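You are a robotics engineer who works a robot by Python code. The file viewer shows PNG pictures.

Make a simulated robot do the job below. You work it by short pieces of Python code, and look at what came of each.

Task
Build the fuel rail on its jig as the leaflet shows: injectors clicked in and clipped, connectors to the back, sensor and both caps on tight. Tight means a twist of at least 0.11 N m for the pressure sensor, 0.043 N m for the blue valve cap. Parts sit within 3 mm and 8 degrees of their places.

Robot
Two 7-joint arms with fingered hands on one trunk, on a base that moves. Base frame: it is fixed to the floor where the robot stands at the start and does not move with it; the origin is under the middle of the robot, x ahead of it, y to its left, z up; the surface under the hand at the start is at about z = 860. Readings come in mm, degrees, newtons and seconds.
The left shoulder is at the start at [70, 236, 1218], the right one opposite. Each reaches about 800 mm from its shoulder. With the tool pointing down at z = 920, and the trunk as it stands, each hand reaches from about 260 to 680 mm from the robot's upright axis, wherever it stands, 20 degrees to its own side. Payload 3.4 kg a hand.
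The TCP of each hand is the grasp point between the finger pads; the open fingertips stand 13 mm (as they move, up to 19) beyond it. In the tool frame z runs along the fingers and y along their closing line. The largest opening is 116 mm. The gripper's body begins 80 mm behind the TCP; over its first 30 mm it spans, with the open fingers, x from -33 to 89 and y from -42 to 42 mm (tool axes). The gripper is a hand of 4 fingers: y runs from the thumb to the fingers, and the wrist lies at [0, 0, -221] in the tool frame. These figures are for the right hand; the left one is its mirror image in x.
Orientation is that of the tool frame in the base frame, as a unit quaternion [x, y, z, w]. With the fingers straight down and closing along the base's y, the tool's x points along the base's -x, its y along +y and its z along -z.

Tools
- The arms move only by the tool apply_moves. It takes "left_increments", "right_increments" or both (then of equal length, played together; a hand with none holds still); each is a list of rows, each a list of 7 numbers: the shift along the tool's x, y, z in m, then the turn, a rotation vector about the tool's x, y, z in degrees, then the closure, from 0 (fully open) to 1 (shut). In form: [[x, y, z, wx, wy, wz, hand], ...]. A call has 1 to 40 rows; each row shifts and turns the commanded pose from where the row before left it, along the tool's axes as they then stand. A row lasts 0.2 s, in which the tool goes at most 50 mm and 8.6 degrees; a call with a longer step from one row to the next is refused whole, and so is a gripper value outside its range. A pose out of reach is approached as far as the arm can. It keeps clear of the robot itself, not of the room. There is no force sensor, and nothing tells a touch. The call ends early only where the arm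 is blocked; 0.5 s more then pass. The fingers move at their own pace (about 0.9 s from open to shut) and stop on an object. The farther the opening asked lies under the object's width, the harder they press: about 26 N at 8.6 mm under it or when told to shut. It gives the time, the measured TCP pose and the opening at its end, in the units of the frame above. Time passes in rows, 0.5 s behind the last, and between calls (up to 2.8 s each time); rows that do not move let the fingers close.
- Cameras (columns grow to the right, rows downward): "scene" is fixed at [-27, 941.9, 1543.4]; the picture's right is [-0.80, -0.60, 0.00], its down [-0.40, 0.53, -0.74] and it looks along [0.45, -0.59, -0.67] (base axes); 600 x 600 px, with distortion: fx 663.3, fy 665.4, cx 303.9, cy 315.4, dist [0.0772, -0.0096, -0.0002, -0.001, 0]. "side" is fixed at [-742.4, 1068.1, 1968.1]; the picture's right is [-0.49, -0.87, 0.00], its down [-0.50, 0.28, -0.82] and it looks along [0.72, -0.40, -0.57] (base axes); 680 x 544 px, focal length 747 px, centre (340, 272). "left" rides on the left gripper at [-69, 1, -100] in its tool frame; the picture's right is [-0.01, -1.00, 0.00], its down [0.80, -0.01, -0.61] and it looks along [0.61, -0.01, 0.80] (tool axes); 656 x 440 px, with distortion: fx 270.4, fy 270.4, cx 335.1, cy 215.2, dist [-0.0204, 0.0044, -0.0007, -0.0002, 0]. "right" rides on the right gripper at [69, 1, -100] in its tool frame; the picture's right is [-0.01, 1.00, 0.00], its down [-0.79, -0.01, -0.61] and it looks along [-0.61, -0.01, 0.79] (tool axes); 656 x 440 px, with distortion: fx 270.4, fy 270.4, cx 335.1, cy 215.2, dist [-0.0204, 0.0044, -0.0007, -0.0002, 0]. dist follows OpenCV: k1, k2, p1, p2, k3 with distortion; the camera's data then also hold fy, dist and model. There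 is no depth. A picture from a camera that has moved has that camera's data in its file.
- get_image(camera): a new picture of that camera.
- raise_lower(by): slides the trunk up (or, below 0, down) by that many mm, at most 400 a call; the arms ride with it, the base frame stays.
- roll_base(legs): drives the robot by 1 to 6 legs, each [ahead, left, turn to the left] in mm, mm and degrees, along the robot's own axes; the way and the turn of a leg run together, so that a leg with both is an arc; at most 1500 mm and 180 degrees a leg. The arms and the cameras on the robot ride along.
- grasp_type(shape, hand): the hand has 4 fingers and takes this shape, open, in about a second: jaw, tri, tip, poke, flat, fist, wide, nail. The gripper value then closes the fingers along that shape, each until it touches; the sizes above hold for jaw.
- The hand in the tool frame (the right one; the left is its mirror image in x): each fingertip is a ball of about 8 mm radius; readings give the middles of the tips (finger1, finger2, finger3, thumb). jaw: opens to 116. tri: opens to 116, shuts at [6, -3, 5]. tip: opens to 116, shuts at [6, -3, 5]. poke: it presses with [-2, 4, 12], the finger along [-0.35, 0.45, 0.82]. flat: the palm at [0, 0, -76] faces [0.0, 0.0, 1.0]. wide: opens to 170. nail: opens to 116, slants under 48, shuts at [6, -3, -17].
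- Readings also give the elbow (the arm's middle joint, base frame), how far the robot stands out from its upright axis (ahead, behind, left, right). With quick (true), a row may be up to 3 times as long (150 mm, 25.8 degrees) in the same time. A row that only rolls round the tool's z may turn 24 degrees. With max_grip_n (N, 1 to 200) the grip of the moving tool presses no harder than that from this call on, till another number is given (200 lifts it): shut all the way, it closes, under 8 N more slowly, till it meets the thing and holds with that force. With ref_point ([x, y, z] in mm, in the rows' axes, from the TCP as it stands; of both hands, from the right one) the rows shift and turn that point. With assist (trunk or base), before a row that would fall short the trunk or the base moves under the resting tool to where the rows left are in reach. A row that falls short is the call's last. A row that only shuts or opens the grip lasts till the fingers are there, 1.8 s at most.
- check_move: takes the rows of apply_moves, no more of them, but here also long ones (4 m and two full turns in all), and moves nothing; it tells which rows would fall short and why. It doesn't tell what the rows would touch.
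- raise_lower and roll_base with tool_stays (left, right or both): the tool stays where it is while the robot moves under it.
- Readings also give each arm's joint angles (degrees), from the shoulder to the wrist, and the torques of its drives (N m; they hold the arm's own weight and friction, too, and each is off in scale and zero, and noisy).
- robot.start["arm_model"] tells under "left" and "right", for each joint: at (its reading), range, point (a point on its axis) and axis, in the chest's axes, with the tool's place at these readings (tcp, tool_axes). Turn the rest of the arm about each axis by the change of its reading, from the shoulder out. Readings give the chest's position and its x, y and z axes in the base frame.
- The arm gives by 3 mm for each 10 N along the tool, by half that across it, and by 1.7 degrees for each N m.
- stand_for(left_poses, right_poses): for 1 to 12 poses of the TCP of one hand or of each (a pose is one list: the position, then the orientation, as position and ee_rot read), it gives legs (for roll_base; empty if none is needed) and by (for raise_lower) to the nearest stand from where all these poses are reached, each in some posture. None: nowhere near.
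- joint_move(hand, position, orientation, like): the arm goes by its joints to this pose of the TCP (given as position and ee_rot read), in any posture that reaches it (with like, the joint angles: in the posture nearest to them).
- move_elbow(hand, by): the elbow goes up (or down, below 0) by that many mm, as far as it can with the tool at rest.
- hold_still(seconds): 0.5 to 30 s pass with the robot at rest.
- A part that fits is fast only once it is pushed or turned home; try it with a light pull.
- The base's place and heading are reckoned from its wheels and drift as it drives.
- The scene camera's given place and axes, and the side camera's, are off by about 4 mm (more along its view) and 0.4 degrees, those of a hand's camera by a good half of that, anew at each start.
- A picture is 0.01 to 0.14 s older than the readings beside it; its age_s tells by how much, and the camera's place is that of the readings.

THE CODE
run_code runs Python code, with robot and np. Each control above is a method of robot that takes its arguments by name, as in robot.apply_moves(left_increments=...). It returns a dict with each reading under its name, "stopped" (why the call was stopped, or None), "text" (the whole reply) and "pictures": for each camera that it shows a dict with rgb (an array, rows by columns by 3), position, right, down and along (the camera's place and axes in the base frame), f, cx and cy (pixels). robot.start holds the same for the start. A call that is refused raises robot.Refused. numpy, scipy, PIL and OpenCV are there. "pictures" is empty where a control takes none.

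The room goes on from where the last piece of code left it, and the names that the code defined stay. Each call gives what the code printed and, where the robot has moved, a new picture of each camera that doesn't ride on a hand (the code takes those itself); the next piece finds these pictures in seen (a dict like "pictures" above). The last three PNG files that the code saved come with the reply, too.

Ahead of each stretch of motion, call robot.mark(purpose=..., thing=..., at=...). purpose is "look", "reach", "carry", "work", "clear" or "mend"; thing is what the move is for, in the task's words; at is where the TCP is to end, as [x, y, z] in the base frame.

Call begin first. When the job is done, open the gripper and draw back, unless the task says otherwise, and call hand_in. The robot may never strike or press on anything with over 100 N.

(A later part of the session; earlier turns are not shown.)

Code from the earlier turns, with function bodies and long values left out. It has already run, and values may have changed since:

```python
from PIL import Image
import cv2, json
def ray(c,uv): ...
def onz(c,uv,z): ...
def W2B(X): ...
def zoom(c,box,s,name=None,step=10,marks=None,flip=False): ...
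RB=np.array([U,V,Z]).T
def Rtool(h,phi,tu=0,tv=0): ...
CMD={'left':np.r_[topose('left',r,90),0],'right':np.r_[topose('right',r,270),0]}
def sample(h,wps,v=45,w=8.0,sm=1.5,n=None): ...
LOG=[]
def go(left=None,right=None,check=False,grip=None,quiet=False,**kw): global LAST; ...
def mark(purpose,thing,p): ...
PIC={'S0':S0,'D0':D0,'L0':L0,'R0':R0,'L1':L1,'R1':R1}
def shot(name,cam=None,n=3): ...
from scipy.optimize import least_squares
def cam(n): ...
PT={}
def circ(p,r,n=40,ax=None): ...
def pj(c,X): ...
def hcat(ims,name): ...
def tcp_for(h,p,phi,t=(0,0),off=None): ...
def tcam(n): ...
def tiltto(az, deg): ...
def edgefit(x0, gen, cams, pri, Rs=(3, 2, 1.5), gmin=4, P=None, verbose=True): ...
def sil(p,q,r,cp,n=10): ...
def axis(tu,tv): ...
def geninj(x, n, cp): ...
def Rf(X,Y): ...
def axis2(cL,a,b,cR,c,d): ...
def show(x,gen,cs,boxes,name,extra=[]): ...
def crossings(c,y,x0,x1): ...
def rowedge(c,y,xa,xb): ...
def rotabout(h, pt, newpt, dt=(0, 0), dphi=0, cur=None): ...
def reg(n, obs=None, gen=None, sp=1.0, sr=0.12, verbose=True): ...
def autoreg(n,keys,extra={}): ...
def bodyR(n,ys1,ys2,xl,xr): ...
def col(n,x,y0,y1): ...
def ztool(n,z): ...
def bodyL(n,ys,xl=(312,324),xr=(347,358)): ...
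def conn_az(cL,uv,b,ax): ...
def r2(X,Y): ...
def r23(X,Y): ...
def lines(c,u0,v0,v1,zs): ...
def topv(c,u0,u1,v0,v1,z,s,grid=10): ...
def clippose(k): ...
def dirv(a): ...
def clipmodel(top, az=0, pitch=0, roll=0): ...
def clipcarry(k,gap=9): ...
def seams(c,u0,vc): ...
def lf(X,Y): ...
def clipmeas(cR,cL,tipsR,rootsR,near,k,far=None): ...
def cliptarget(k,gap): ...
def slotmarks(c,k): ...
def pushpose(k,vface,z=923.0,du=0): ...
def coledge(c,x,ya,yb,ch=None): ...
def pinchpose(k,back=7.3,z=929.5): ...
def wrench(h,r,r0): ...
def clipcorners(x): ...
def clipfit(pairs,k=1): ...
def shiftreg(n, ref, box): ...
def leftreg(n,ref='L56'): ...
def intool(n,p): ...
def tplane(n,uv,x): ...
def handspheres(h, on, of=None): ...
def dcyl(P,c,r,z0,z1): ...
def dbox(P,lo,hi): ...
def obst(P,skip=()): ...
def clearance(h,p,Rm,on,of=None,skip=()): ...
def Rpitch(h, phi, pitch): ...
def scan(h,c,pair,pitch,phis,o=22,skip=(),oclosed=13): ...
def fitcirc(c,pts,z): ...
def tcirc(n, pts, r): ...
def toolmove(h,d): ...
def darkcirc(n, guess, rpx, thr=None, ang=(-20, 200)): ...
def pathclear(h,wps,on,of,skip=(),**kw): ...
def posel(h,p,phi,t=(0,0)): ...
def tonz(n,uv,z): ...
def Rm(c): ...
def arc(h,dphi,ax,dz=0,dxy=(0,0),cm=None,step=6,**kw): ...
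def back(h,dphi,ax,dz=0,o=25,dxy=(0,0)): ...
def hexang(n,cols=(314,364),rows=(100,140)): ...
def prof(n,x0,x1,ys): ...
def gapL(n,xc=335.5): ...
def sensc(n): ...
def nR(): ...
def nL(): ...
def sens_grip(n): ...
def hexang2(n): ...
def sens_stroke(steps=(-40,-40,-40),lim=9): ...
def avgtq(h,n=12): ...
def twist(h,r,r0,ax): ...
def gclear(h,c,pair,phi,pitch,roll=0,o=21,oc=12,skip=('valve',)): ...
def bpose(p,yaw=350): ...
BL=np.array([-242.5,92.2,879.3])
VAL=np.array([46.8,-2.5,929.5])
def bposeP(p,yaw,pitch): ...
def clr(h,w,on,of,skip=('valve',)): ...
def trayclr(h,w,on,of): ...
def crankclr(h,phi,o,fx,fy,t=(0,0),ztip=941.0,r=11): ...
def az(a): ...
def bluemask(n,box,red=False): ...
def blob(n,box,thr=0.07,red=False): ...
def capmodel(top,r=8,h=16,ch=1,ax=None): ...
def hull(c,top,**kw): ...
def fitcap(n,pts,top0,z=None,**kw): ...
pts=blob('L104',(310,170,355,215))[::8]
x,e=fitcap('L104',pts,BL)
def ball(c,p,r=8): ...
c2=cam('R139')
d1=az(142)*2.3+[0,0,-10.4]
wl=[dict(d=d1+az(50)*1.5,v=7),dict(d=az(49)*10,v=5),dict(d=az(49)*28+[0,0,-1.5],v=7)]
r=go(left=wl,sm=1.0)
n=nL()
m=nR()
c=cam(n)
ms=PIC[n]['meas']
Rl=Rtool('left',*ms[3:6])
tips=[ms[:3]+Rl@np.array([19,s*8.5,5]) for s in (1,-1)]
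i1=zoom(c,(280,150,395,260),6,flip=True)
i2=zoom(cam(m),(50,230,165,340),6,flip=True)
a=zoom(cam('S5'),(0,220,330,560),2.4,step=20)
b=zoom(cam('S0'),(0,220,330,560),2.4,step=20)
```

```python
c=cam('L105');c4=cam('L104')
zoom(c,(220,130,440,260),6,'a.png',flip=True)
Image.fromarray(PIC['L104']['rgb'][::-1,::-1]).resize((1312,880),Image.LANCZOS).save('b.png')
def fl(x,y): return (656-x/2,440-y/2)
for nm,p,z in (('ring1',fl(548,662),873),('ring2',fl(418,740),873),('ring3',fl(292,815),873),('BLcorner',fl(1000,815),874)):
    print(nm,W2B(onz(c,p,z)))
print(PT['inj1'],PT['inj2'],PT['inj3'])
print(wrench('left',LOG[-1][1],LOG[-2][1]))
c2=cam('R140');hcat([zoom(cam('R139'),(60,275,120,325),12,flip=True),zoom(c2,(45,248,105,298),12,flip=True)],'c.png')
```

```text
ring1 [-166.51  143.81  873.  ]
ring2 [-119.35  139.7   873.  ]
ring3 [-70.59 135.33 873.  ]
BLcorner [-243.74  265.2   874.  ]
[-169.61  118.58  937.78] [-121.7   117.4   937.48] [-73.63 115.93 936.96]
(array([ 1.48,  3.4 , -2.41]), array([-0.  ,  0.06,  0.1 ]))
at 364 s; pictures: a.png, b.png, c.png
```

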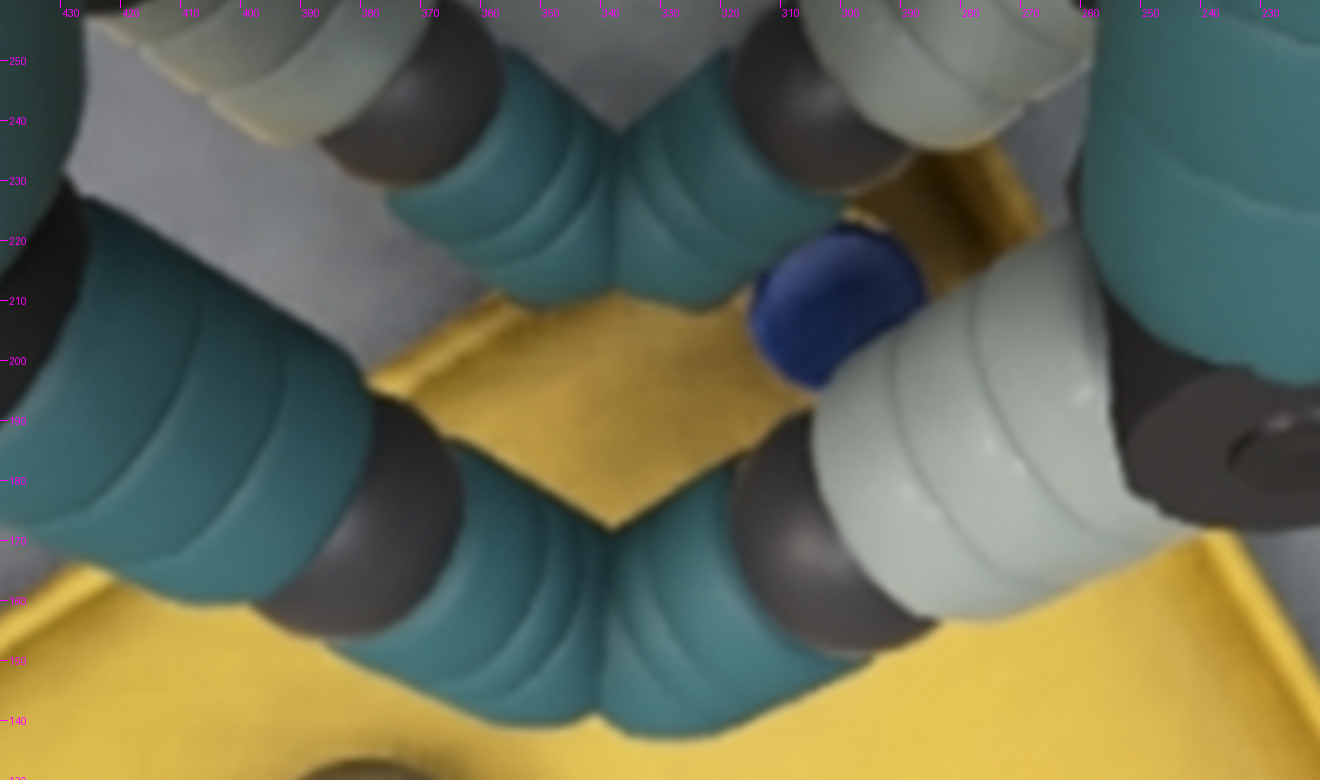

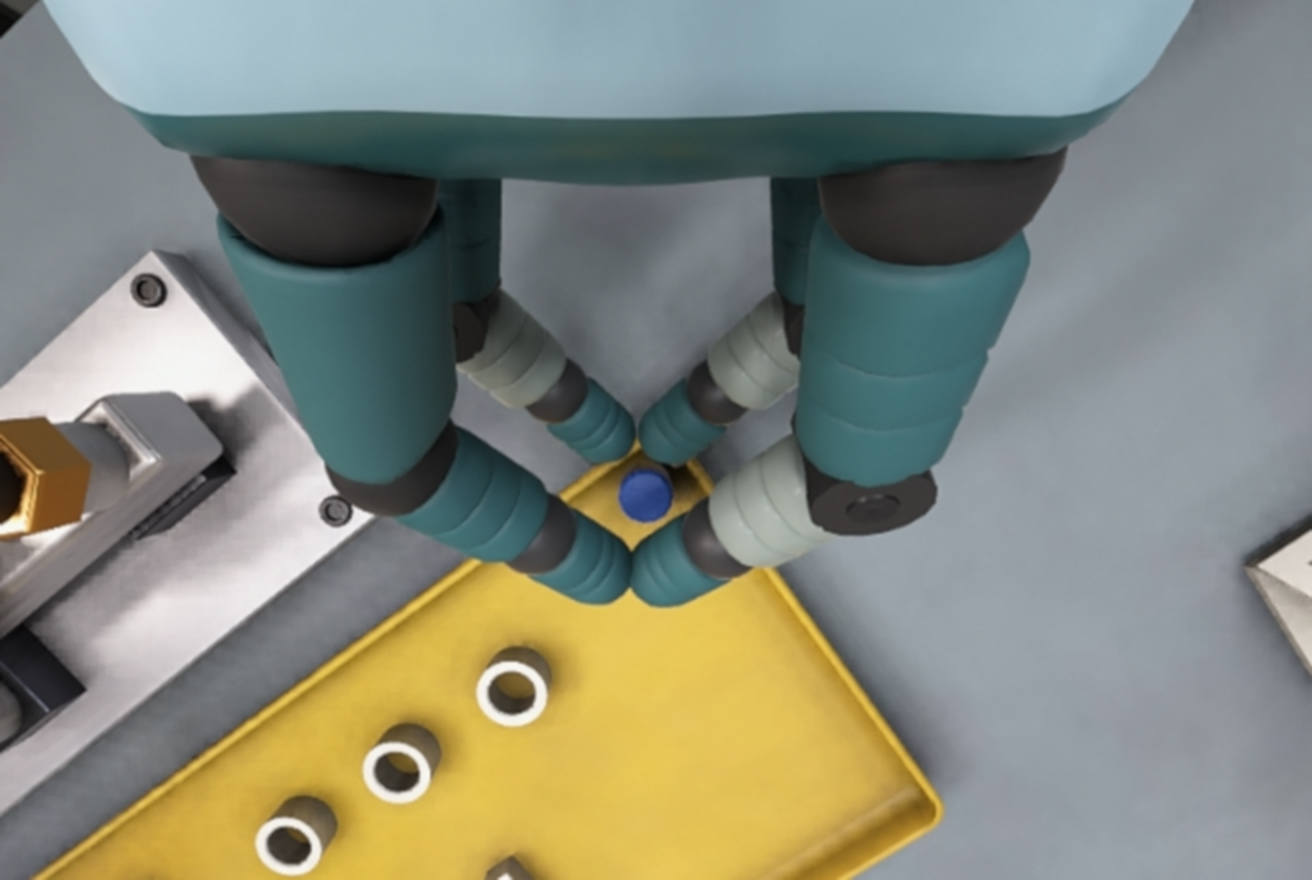

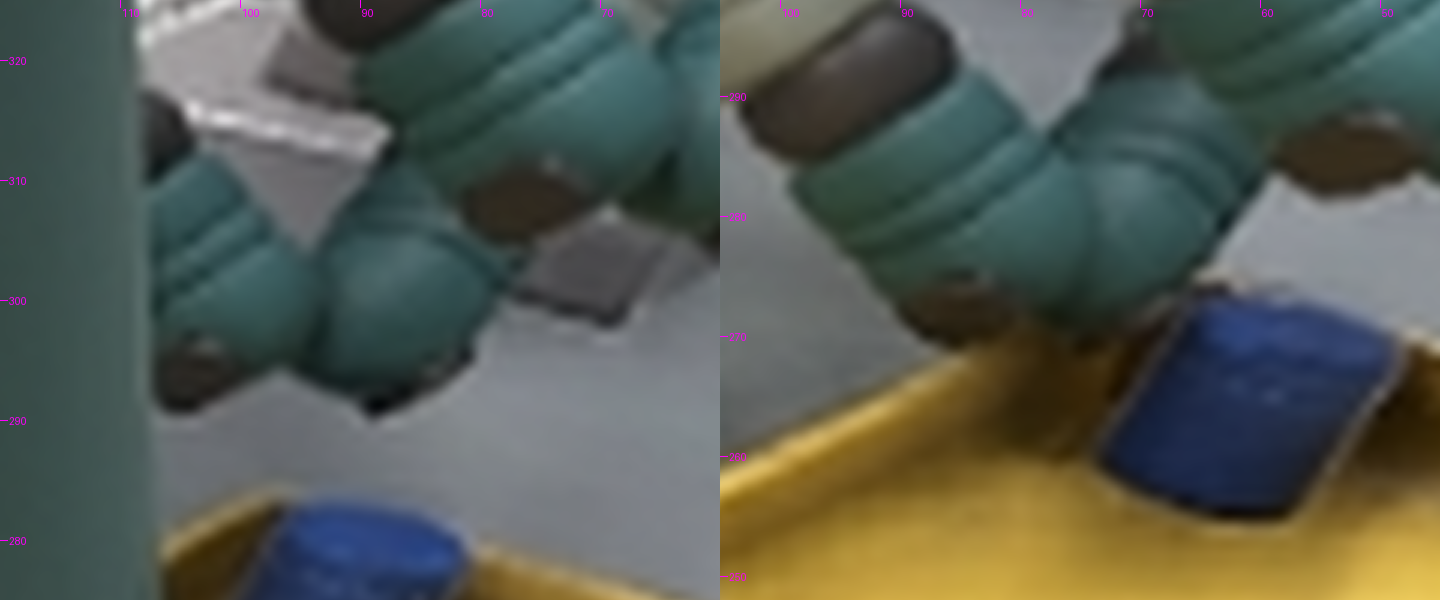

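```python
for nm,p,z in (('cap',(300.7,209.3),879.3),('fw1',fl(560,492),874),('fw2',fl(462,553),874),('fw3',fl(2,836),874),('lw1',fl(838,540),874),('lw2',fl(998,808),874),('lw0',(274,233),874)):
    print(nm,W2B(onz(c,p,z)))
for nm,p,z in (('fw1',fl(566,496),874),('fw2',fl(476,561),874),('fw3',fl(40,878),874),('lw1',fl(770,570),874),('lw2',fl(938,805),874),('ring1',fl(513,692),873)):
    print('old',nm,W2B(onz(c4,p,z)))
pts=[(315,208),(313.5,214),(309,219.5),(302,222.5),(293,221.5),(287.5,216),(286,211),(312.5,201),(308,197),(304,195.5)]
print(fitcirc(c,pts,878.3))
print(PIC['L105']['meas'],CMD['left'])
# triangulate the cap top with the right camera too
def tri2(a,b):
    A=np.zeros((3,3));B=np.zeros(3)
    for c_,uv in (a,b):
        d=ray(c_,uv);M=np.eye(3)-np.outer(d,d);A+=M;B+=M@c_['position']
    return W2B(np.linalg.solve(A,B))
print(tri2((c,(300.5,209)),(cam('R140'),(57.3,270))),tri2((c4,(333.2,191.3)),(cam('R139'),(88.8,279.8))))
```

```text
cap [-239.14  123.92  879.3 ]
fw1 [-201.38  106.67  874.  ]
fw2 [-168.56  103.46  874.  ]
fw3 [  8.2   85.05 874.  ]
lw1 [-253.82  164.19  874.  ]
lw2 [-244.52  262.78  874.  ]
lw0 [-258.06  123.42  874.  ]
old fw1 [-225.18   79.47  874.  ]
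old fw2 [-190.74   78.41  874.  ]
old fw3 [  3.31  72.86 874.  ]
old lw1 [-259.68  135.15  874.  ]
old lw2 [-256.17  234.06  874.  ]
old ring1 [-171.35  118.78  873.  ]
(array([-239.16,  124.52,    7.53]), np.float64(0.2419499160906904))
[-223.9   113.09  899.4    51.83   35.77  -28.39] [-223.59  116.01  900.89   52.     36.25  -28.32    0.99]
[-239.02  123.99  877.21] [-243.87   93.    876.55]
at 364 s; pictures: none, as the robot has not moved
```

```python
c3=cam('L103')
i1=zoom(c3,(315,135,375,190),11,flip=True,marks=[hull(c3,[-244,93.5,879.3],r=7.5)])
i2=zoom(c3,(520,10,580,65),11,flip=True)
hcat([i1,i2],'a.png')
i1=zoom(c4,(170,15,230,70),11,flip=True);i2=zoom(c4,(465,160,515,215),11,flip=True,marks=[pj(c4,PT['sBL'])]);i3=zoom(c3,(330,205,380,260),11,flip=True,marks=[pj(c3,PT['sBL'])])
hcat([i1,i2,i3],'b.png')
```

```text
at 364 s; pictures: a.png, b.png
```

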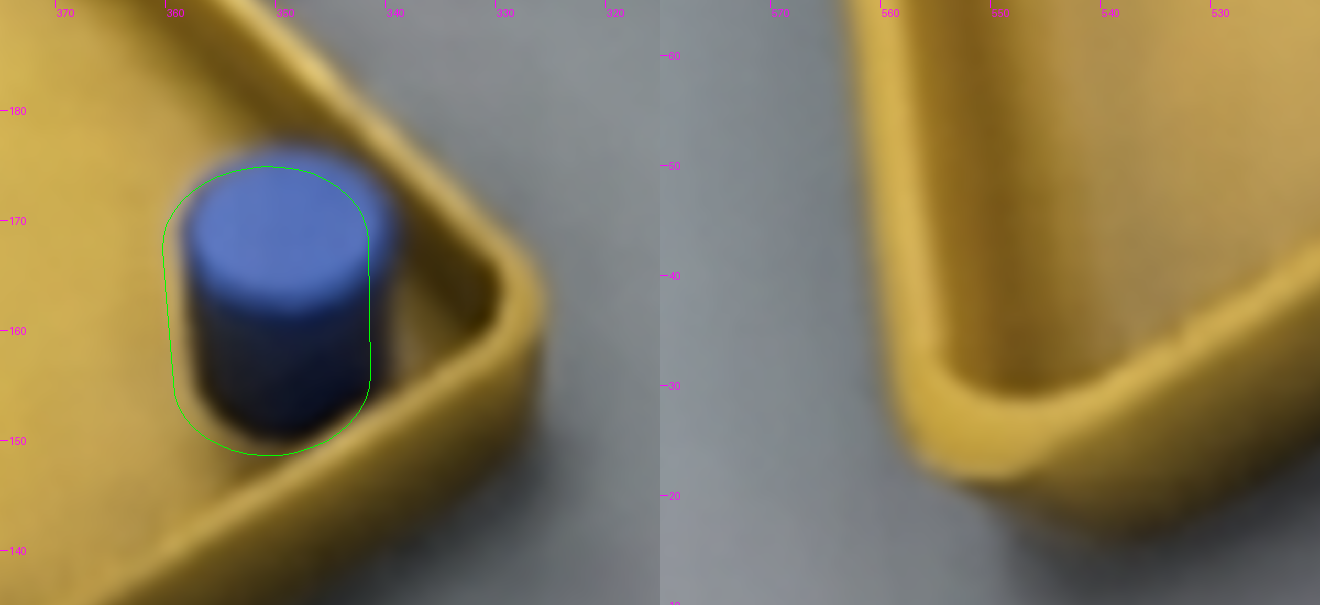

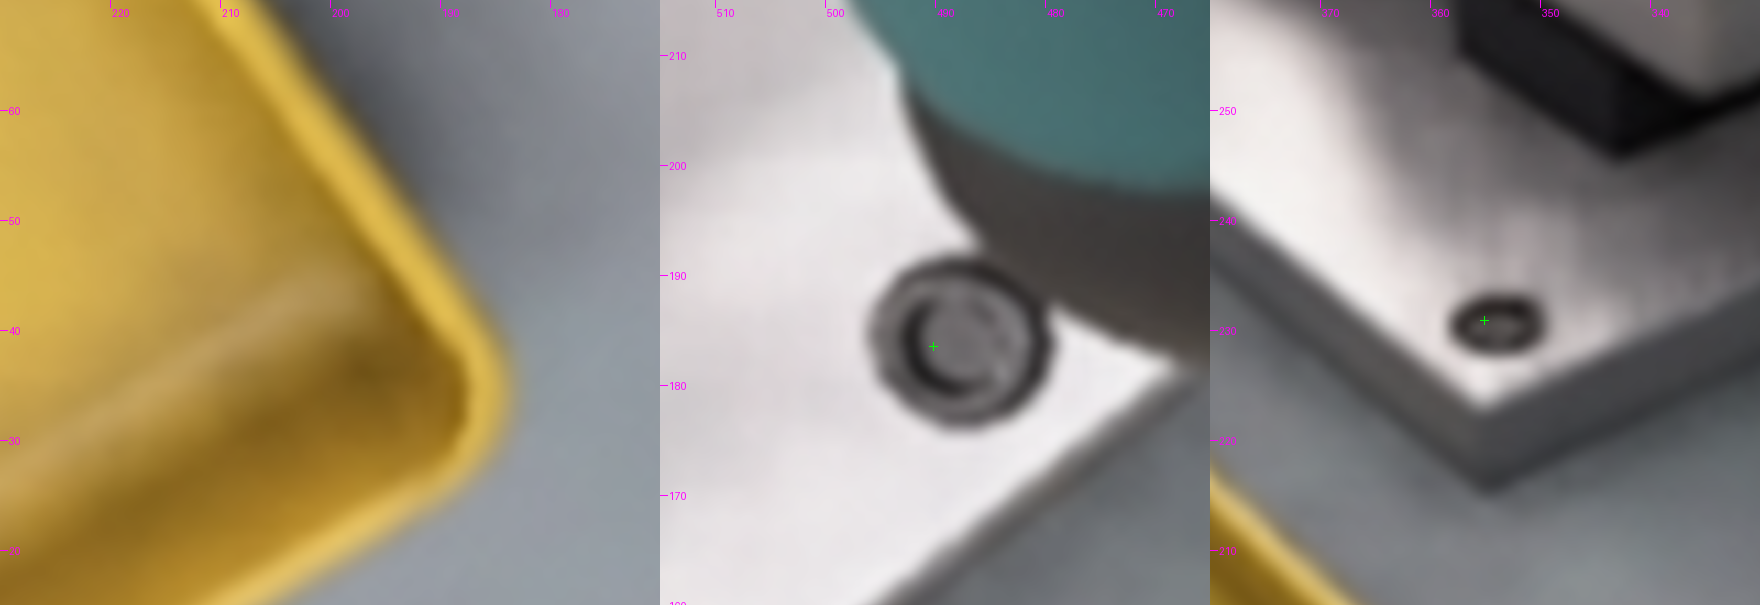

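```python
print('screw',tri2((c3,(353.8,230.5)),(c4,(487.8,183.9))),PT['sBL'])
print('cap',tri2((c3,(349.2,169.8)),(c4,(333.2,191.5))))
print('BLcorner inner',tri2((c3,(550.8,28.8)),(c4,(187.7,33.5))))
# wall top centre lines
def lineplane(c_,p,q):
    n_=np.cross(ray(c_,p),ray(c_,q));n_/=np.linalg.norm(n_);return n_@RB,W2B(c_['position'])
for nm,a,b in (('left wall',((350,147.3),(360,141)),((196,46),(205,58))),):
    for z in (872,874,876):
        print(nm,z,[W2B(onz(c3,p,z))[:2] for p in a],[W2B(onz(c4,p,z))[:2] for p in b],W2B(onz(c4,fl(770,570),z))[:2])
for z in (872,874,876): print('front',z,[W2B(onz(c3,p,z))[:2] for p in ((341,178),(349,185.5))],[W2B(onz(c4,p,z))[:2] for p in (fl(566,496),fl(476,561))])
print(W2B(c3['position']),W2B(c4['position']))
```

```text
screw [-167.37   40.63  873.98] [-164.73   39.95  872.56]
cap [-244.94   92.75  880.85]
BLcorner inner [-254.11  233.7   876.83]
left wall 872 [array([-256.63,  102.42]), array([-256.49,  111.75])] [array([-254.79,  227.23]), array([-254.97,  216.22])] [-259.59  136.04]
left wall 874 [array([-257.89,  103.28]), array([-257.75,  112.51])] [array([-254.94,  225.19]), array([-255.11,  214.32])] [-259.68  135.15]
left wall 876 [array([-259.15,  104.15]), array([-259.01,  113.27])] [array([-255.09,  223.15]), array([-255.26,  212.42])] [-259.77  134.25]
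front 872 [array([-235.68,   76.87]), array([-224.01,   76.69])] [array([-224.66,   79.65]), array([-189.77,   78.58])]
front 874 [array([-237.19,   78.04]), array([-225.65,   77.86])] [array([-225.18,   79.47]), array([-190.74,   78.41])]
front 876 [array([-238.69,   79.21]), array([-227.29,   79.03])] [array([-225.71,   79.28]), array([-191.7 ,   78.24])]
[-364.24  176.55 1042.94] [-266.65   65.12 1030.96]
at 364 s; pictures: none, as the robot has not moved
```

```python
def tipw(p,yaw,pitch,**k): return dict(p=tcp_for('left',p,yaw,t=tiltto(yaw,pitch),off=[19,0.3,5]),phi=yaw,t=tiltto(yaw,pitch),**k)
CAP=np.array([-239.1,124.3,0]);BZ=np.array([0,1.8,1.7])
s0=CAP-az(44)*13.5
wl=[dict(d=[-0.5,-2.5,8],v=8),tipw(s0+[0,0,891]+BZ,50,51,o=4,v=12),tipw(s0+[0,0,885.8]+BZ,50,51,v=5),tipw(s0+az(44)*13+[0,0,885.8]+BZ,50,51,v=4)]
mark('mend','blue valve cap',wl[-1]['p'])
r=go(left=wl,sm=1.0)
n=nL();m=nR();print(n,m,r['left_fingertips'])
c=cam(n);ms=PIC[n]['meas'];print(ms[:3]+Rtool('left',*ms[3:6])@[19,0.3,5])
i1=zoom(c,(280,150,395,260),6,flip=True)
i2=zoom(cam(m),(20,220,135,330),6,flip=True)
hcat([i1,i2],'a.png');shot('S6');print(shiftreg('S6','S5',(140,385,190,440)))
```

```text
left meas [-234.81  132.54  903.2    49.63   38.82  -33.07] m-cmd [-0.77  0.8  -2.21 -0.37 -0.25 -0.29] open 4.1 
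   q [82.2, 78.7, -115.2, 117.8, -121.7, 11.4, -74.7] tq [6.46, -0.05, 5.27, 1.48, -0.12, -0.66, -0.1]
t 366.2 stopped None chest [14.3, 358.8, 1217.8]
L106 R141 [[-19.2, 9.4, 5.2], [19.7, 10.1, 5.5], [19.2, -9.8, 5.6], [-17.6, -10.3, 4.7]]
[-240.26  126.58  885.29]
(array([-0.03, -0.  ], dtype=float32), 0.9997705475744337)
at 366 s; pictures: scene, side, a.png
```

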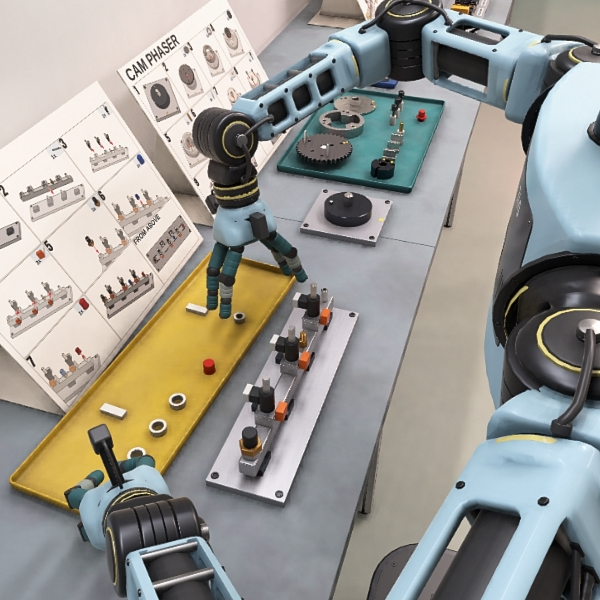

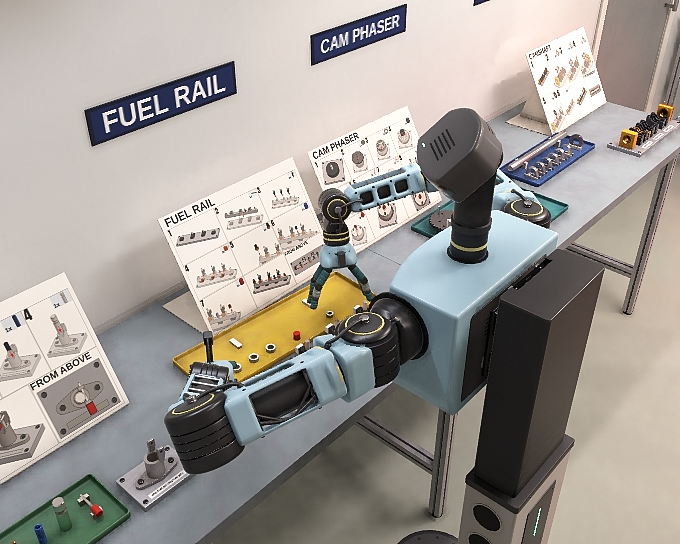

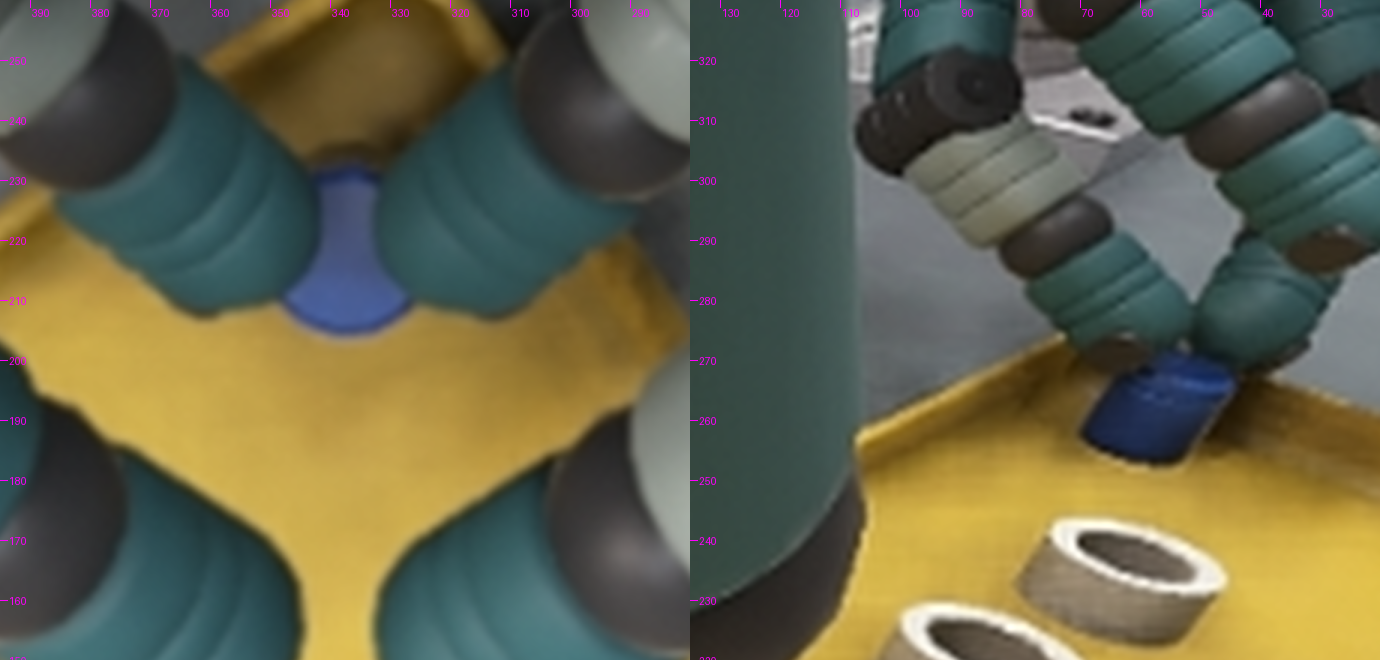

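```python
print(W2B(onz(c,(337.3,218.3),878)))
cp=W2B(onz(c,(337.3,218.3),878));tp=ms[:3]+Rtool('left',*ms[3:6])@[19,0.3,5];print(cp-tp)
wl=[dict(d=[0,0,1.5],v=4),dict(d=-az(50)*10.5,v=7),dict(d=[0,0,-4.2],v=4),dict(d=az(45)*8,v=5),dict(d=az(42)*9+[0,0,-2.0],v=5),dict(d=az(42)*17,v=7)]
mark('work','blue valve cap',CMD['left'][:3]+az(43)*23+[0,0,-4.7])
r=go(left=wl,sm=1.0)
n=nL();m=nR();print(n,m,r['left_fingertips'])
c=cam(n);ms=PIC[n]['meas'];print(ms[:3]+Rtool('left',*ms[3:6])@[19,0.3,5])
i1=zoom(c,(280,150,395,260),6,flip=True)
i2=zoom(cam(m),(0,200,115,310),6,flip=True)
hcat([i1,i2],'a.png');shot('S7');print(shiftreg('S7','S5',(165,385,190,420)))
```

```text
[-238.81  128.97  878.  ]
[ 1.46  2.39 -7.29]
left meas [-216.92  146.31  899.7    49.63   38.82  -33.07] m-cmd [-1.11 -0.44 -1.01 -0.37 -0.25 -0.29] open 4.1 
   q [77.2, 74.0, -109.6, 115.4, -129.3, 13.1, -66.0] tq [7.88, 0.35, 5.44, 1.43, -0.09, -0.6, -0.1]
t 368.6 stopped None chest [14.4, 358.8, 1217.8]
L107 R142 [[-19.2, 9.4, 5.2], [19.7, 10.1, 5.5], [19.2, -9.8, 5.6], [-17.6, -10.3, 4.7]]
[-222.37  140.35  881.79]
(array([-0.02,  0.01], dtype=float32), 0.9993240379666931)
at 369 s; pictures: scene, side, a.png
```

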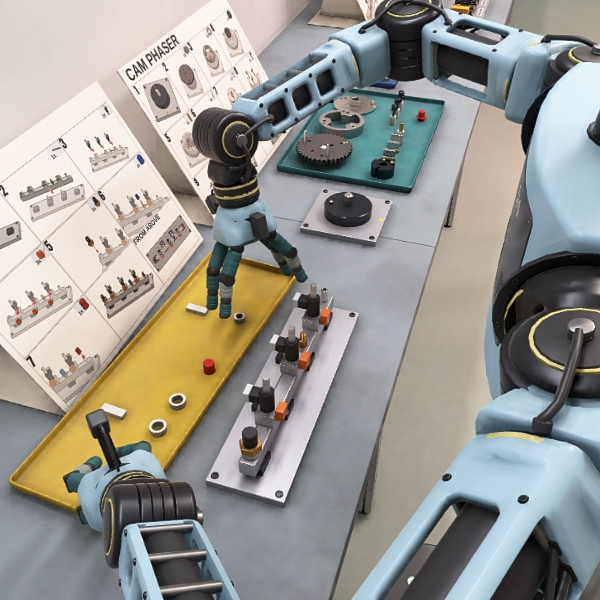

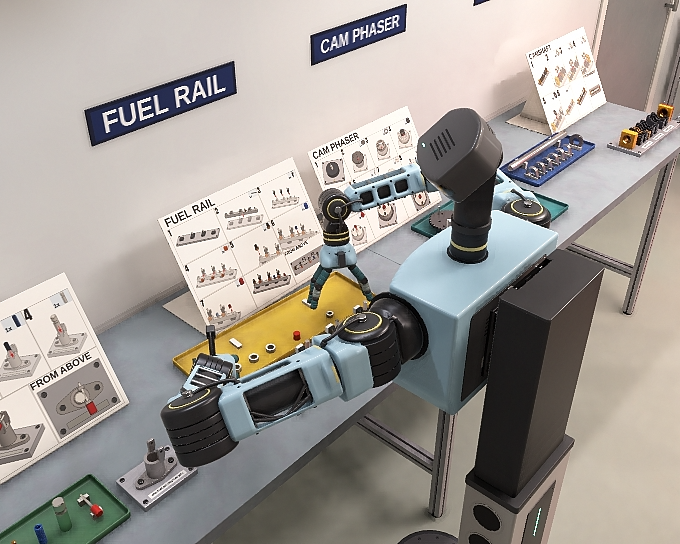

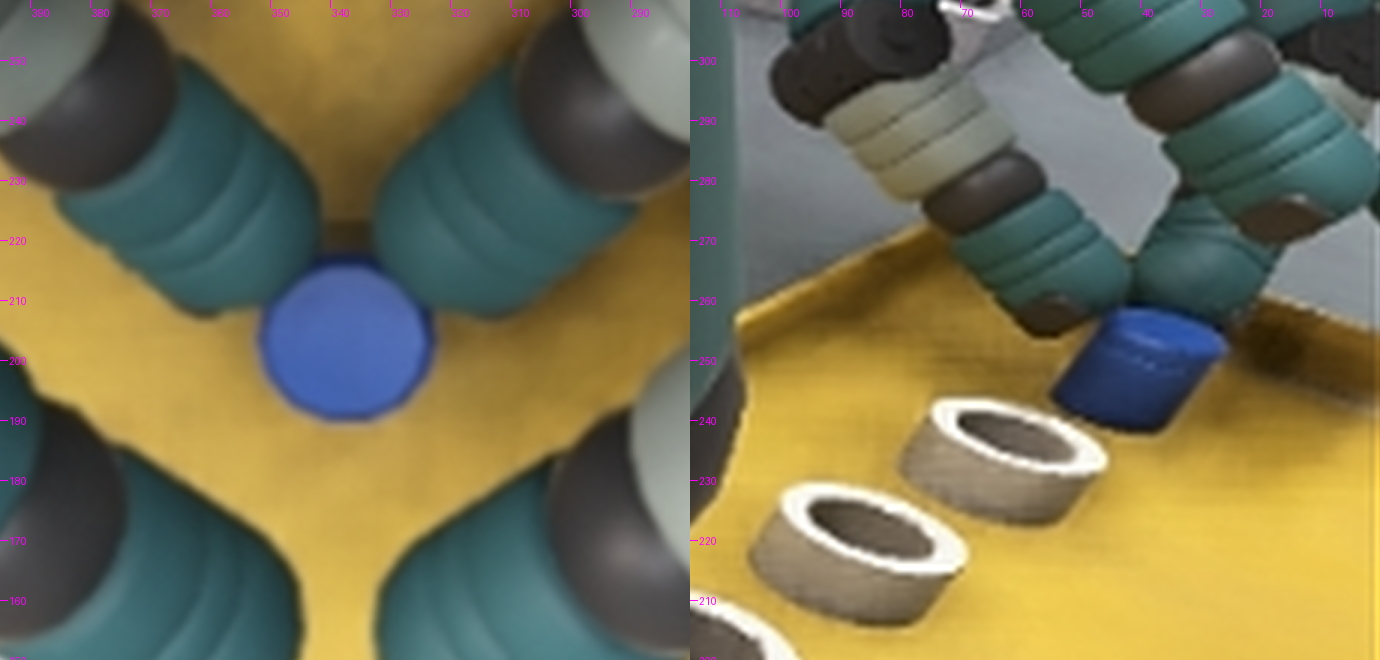

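```python
cp=W2B(onz(c,(337.4,203.6),878));tp=ms[:3]+Rtool('left',*ms[3:6])@[19,0.3,5];print(cp,cp-tp)
d=np.r_[(cp-tp)[:2],874.8-tp[2]]+az(50)*1.2;print(d)
wl=[dict(o=24,n=1.5,d=[0,0,0]),dict(d=d,v=5)]
mark('reach','blue valve cap',CMD['left'][:3]+d)
r=go(left=wl,sm=1.0)
n=nL();m=nR();print(n,m,r['left_fingertips'])
c=cam(n);ms=PIC[n]['meas'];print(ms[:3]+Rtool('left',*ms[3:6])@[19,0.3,5])
i1=zoom(c,(270,165,405,275),6,flip=True)
i2=zoom(cam(m),(0,200,115,310),6,flip=True)
hcat([i1,i2],'a.png')
```

```text
[-215.38  149.17  878.  ] [ 7.    8.82 -3.79]
[ 7.77  9.73 -6.99]
left meas [-208.17  154.95  891.6    49.63   38.82  -33.07] m-cmd [-0.12 -1.54 -2.12 -0.37 -0.25 -0.29] open 22.8 
   q [74.5, 71.1, -107.4, 113.2, -132.2, 13.3, -63.0] tq [7.56, 0.65, 5.36, 1.66, -0.13, -0.57, -0.13]
t 370.6 stopped None chest [14.5, 358.8, 1217.8]
L108 R143 [[-19.2, 20.5, 5.0], [18.8, 19.8, 5.3], [19.2, -20.9, 4.9], [-18.3, -19.6, 5.2]]
[-213.62  148.99  873.69]
at 371 s; pictures: scene, side, a.png
```

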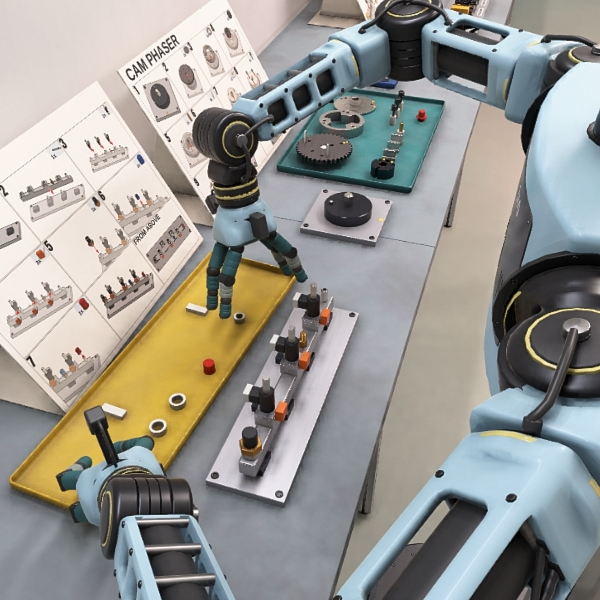

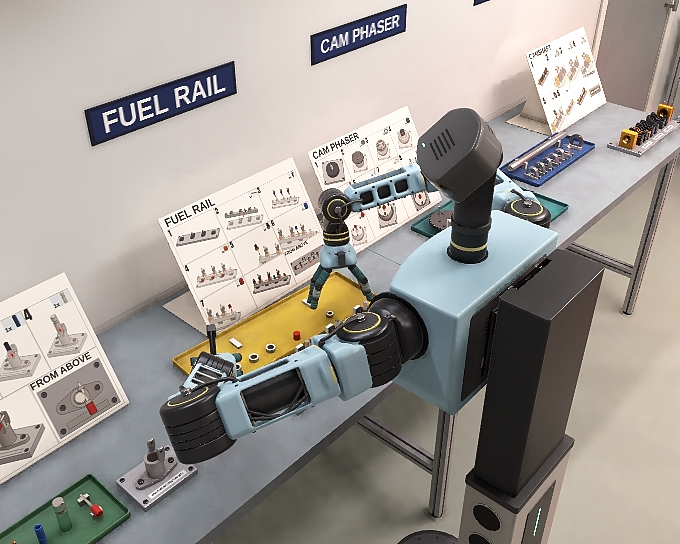

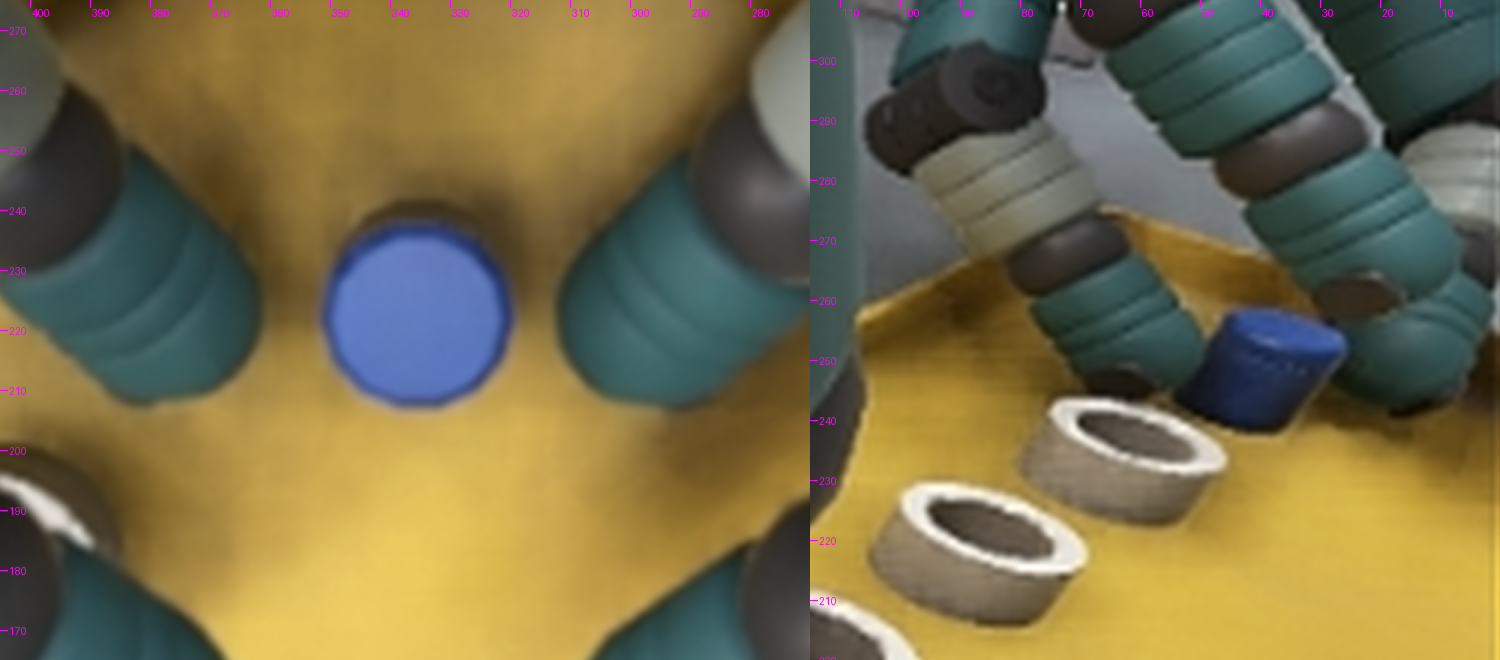

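```python
mark('reach','blue valve cap',CMD['left'][:3])
r=go(left=[dict(o=9.5,n=3),dict(d=[0,0,0],n=2)],sm=0.5)
n=nL();print(n,r['left_fingertips']);i0=zoom(cam(n),(290,180,385,265),6,flip=True)
mark('carry','blue valve cap',CMD['left'][:3]+[5,0,30])
r=go(left=[dict(d=[0,0,8],v=6),dict(d=[6,0,22],v=14)],sm=1.0)
n=nL();m=nR();print(n,m,r['left_fingertips'])
c=cam(n);ms=PIC[n]['meas'];print(ms[:3]+Rtool('left',*ms[3:6])@[19,0.3,5])
i1=zoom(c,(290,180,385,265),6,flip=True)
i2=zoom(cam(m),(0,235,80,320),6,flip=True)
hcat([i0,i1,i2],'a.png')
```

```text
left meas [-208.26  154.99  891.7    49.6    38.94  -33.16] m-cmd [-0.22 -1.5  -2.02 -0.4  -0.12 -0.38] open 14.5 
   q [74.5, 71.2, -107.3, 113.2, -132.3, 13.3, -62.9] tq [7.9, 1.05, 5.2, 1.8, -0.09, -0.66, -0.15]
t 377.1 stopped None chest [14.4, 358.8, 1217.8]
L109 [[-17.8, 2.9, 0.3], [19.1, 12.4, 3.2], [19.5, -12.3, 3.3], [-18.0, -7.6, 0.8]]
left meas [-200.95  155.98  921.2    49.63   38.76  -33.17] m-cmd [ 1.09 -0.51 -2.52 -0.37 -0.31 -0.39] open 14.5 
   q [79.1, 72.6, -107.5, 116.9, -127.0, 17.1, -65.7] tq [8.32, 0.24, 5.38, 1.79, -0.02, -0.63, -0.18]
t 378.4 stopped None chest [14.4, 358.8, 1217.8]
L110 R144 [[-17.8, 2.9, 0.3], [19.1, 12.4, 3.2], [19.5, -12.3, 3.3], [-18.0, -7.6, 0.8]]
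[-206.38  150.01  903.28]
at 378 s; pictures: scene, side, a.png
```

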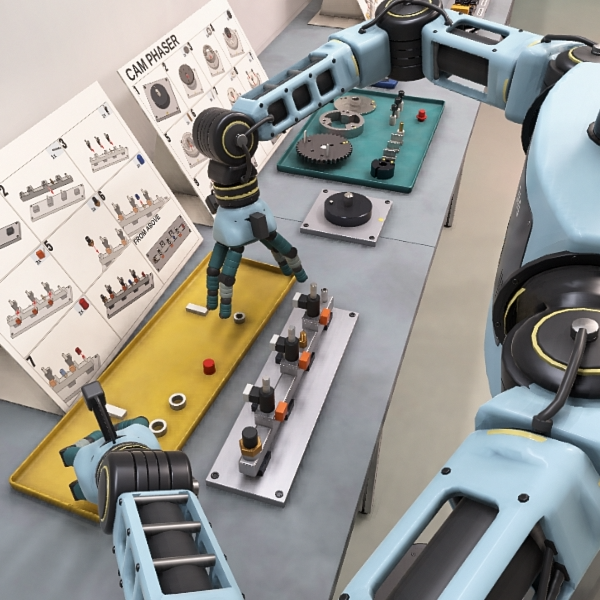

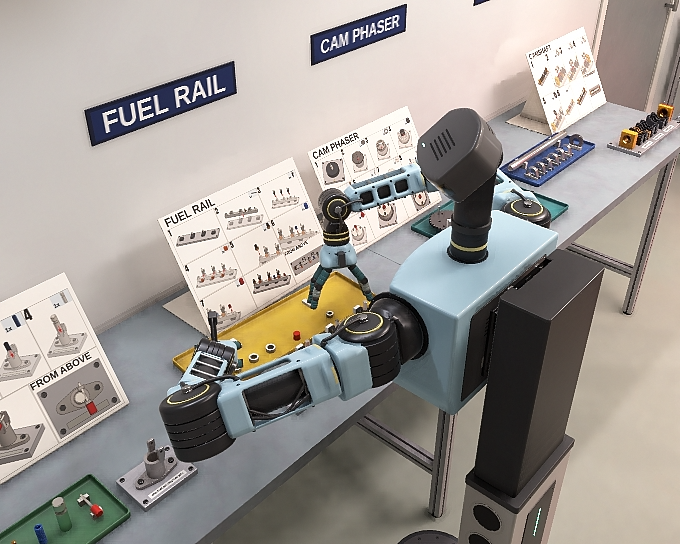

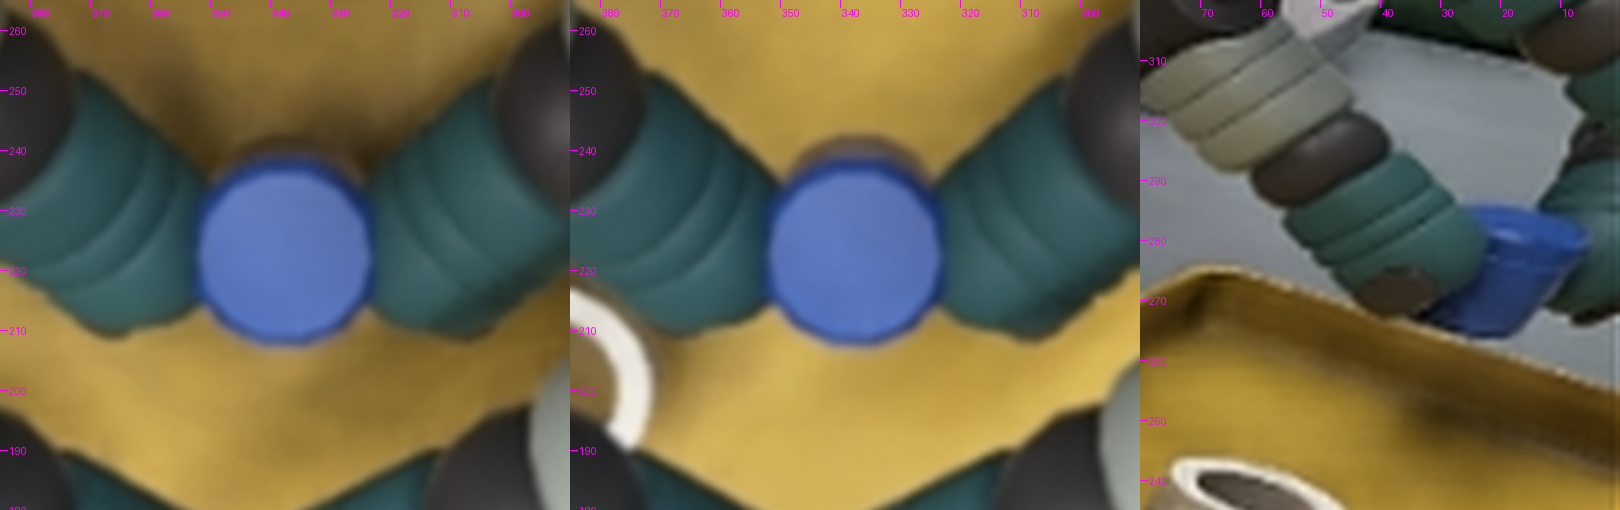

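```python
ms9=PIC['L109']['meas'];cp=W2B(onz(cam('L109'),(337.6,223.2),878));CO=Rtool('left',*ms9[3:6]).T@(cp-ms9[:3]);print(CO)
PB=51.15
def capw(p,yaw,pitch=PB,**k): return dict(p=tcp_for('left',p,yaw,t=tiltto(yaw,pitch),off=CO),phi=yaw,t=tiltto(yaw,pitch),**k)
wl=[capw([-130,110,975],35),capw([-20,40,1010],8),capw([44,-1,1004],-3),capw([46.8,-2.5,962],-3,v=22)]
s=sample('left',wl)
for q in s:
    R_=Rtool('left',*q[3:6]);cpos=q[:3]+R_@CO;D_=obst(np.array([cpos-[0,0,8]]));print(q[:4].round(),round(clearance('left',q[:3],R_,-3,10)[0],1),clearance('left',q[:3],R_,-3,10)[1],round(min(v[0] for v in D_.values())-11,1))
rr=go(left=wl,check=True)
```

```text
[17.69 -0.4  -0.12]
[-192.  152.  932.   48.] 45.8 bench 39.1
[-165.  138.  953.   43.] 67.3 bench 60.6
[-135.  123.  977.   38.] 55.1 con1 84.2
[-108.  108.  992.   32.] 46.3 con1 68.4
[ -85.   92. 1000.   26.] 35.5 inj1 54.2
[ -61.   77. 1007.   21.] 31.3 inj1 45.4
[ -38.   61. 1015.   15.] 37.7 inj1 48.6
[ -13.   45. 1021.    9.] 32.6 inj2 39.1
[  17.   25. 1021.    4.] 16.8 inj2 17.6
[  45.    6. 1016.   -1.] 25.1 inj2 20.8
[  56.   -2. 1001.   -3.] 26.8 inj2 28.4
[ 58.  -2. 982.  -3.] 11.8 inj3 15.8
[ 58.  -3. 976.  -3.] 7.8 inj3 9.0
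13 rows; every row is in reach
left fingertips at the last pose, as now bent (base frame): [[371.0, 398.0, 988.0], [374.0, 421.0, 957.0], [350.0, 414.0, 957.0], [361.0, 395.0, 987.0]]
at 378 s; pictures: scene, side
```

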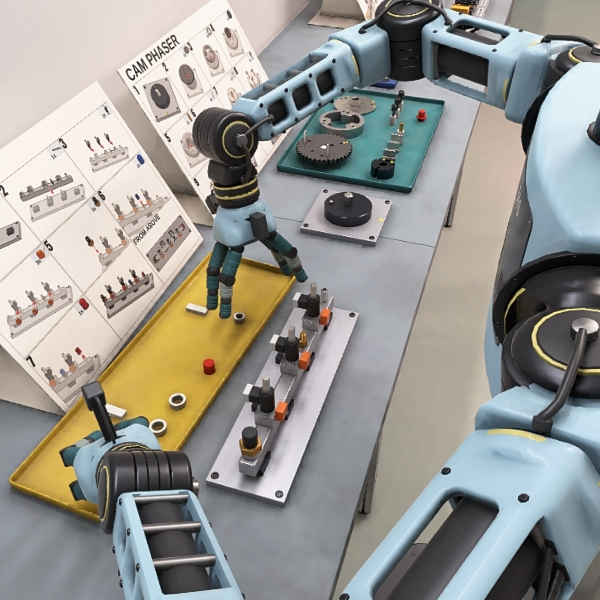

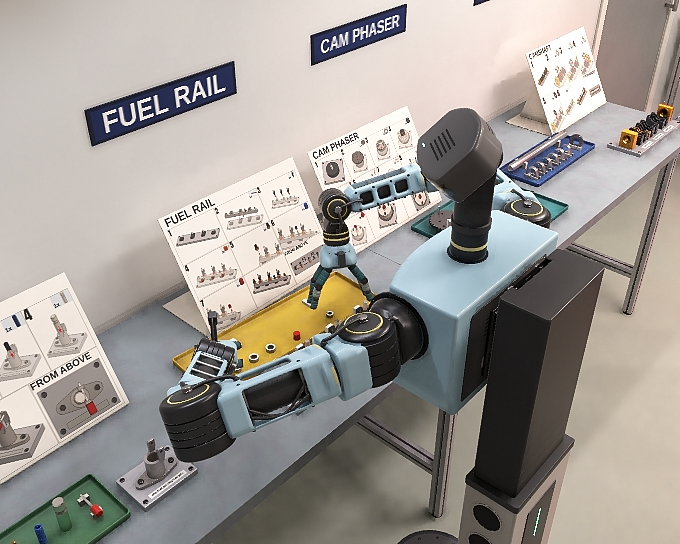

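```python
wl=[capw([-130,110,975],35),capw([-20,40,1010],8),capw([42,0,1005],-3),capw([46,-2.5,986],-3,v=22)]
mark('carry','blue valve cap',capw([46.8,-2.5,938],-3)['p'])
r=go(left=wl)
n=nL();m=nR();print(n,m,r['left_fingertips'])
c=cam(n);ms=PIC[n]['meas'];cp=ms[:3]+Rtool('left',*ms[3:6])@CO;print(cp)
zoom(c,(230,110,445,350),4,'a.png',flip=True,marks=[pj(c,circ(VAL,4)),pj(c,circ(VAL-[0,0,12],7)),pj(c,PT['pinR'])])
c2=cam(m);zoom(c2,(250,240,420,400),6,'b.png',flip=True,marks=[hull(c2,cp,r=7.6),pj(c2,circ(VAL,4))])
```

```text
left meas [ 58.04  -2.65 997.8   -3.23  -3.09 -50.93] m-cmd [ 0.84  0.04 -1.9  -0.23 -0.41  0.15] open 14.5 
   q [90.2, 40.2, -106.2, 122.3, -80.3, 27.1, -113.0] tq [9.3, -0.37, 5.33, 1.29, 0.07, -0.68, -0.18]
t 381.7 stopped None chest [14.9, 359.1, 1220.2]
L111 R145 [[-17.8, 2.9, 0.3], [19.1, 12.4, 3.2], [19.5, -12.3, 3.3], [-18.0, -7.6, 0.8]]
[ 46.81  -2.44 984.13]
at 382 s; pictures: scene, side, a.png, b.png
```

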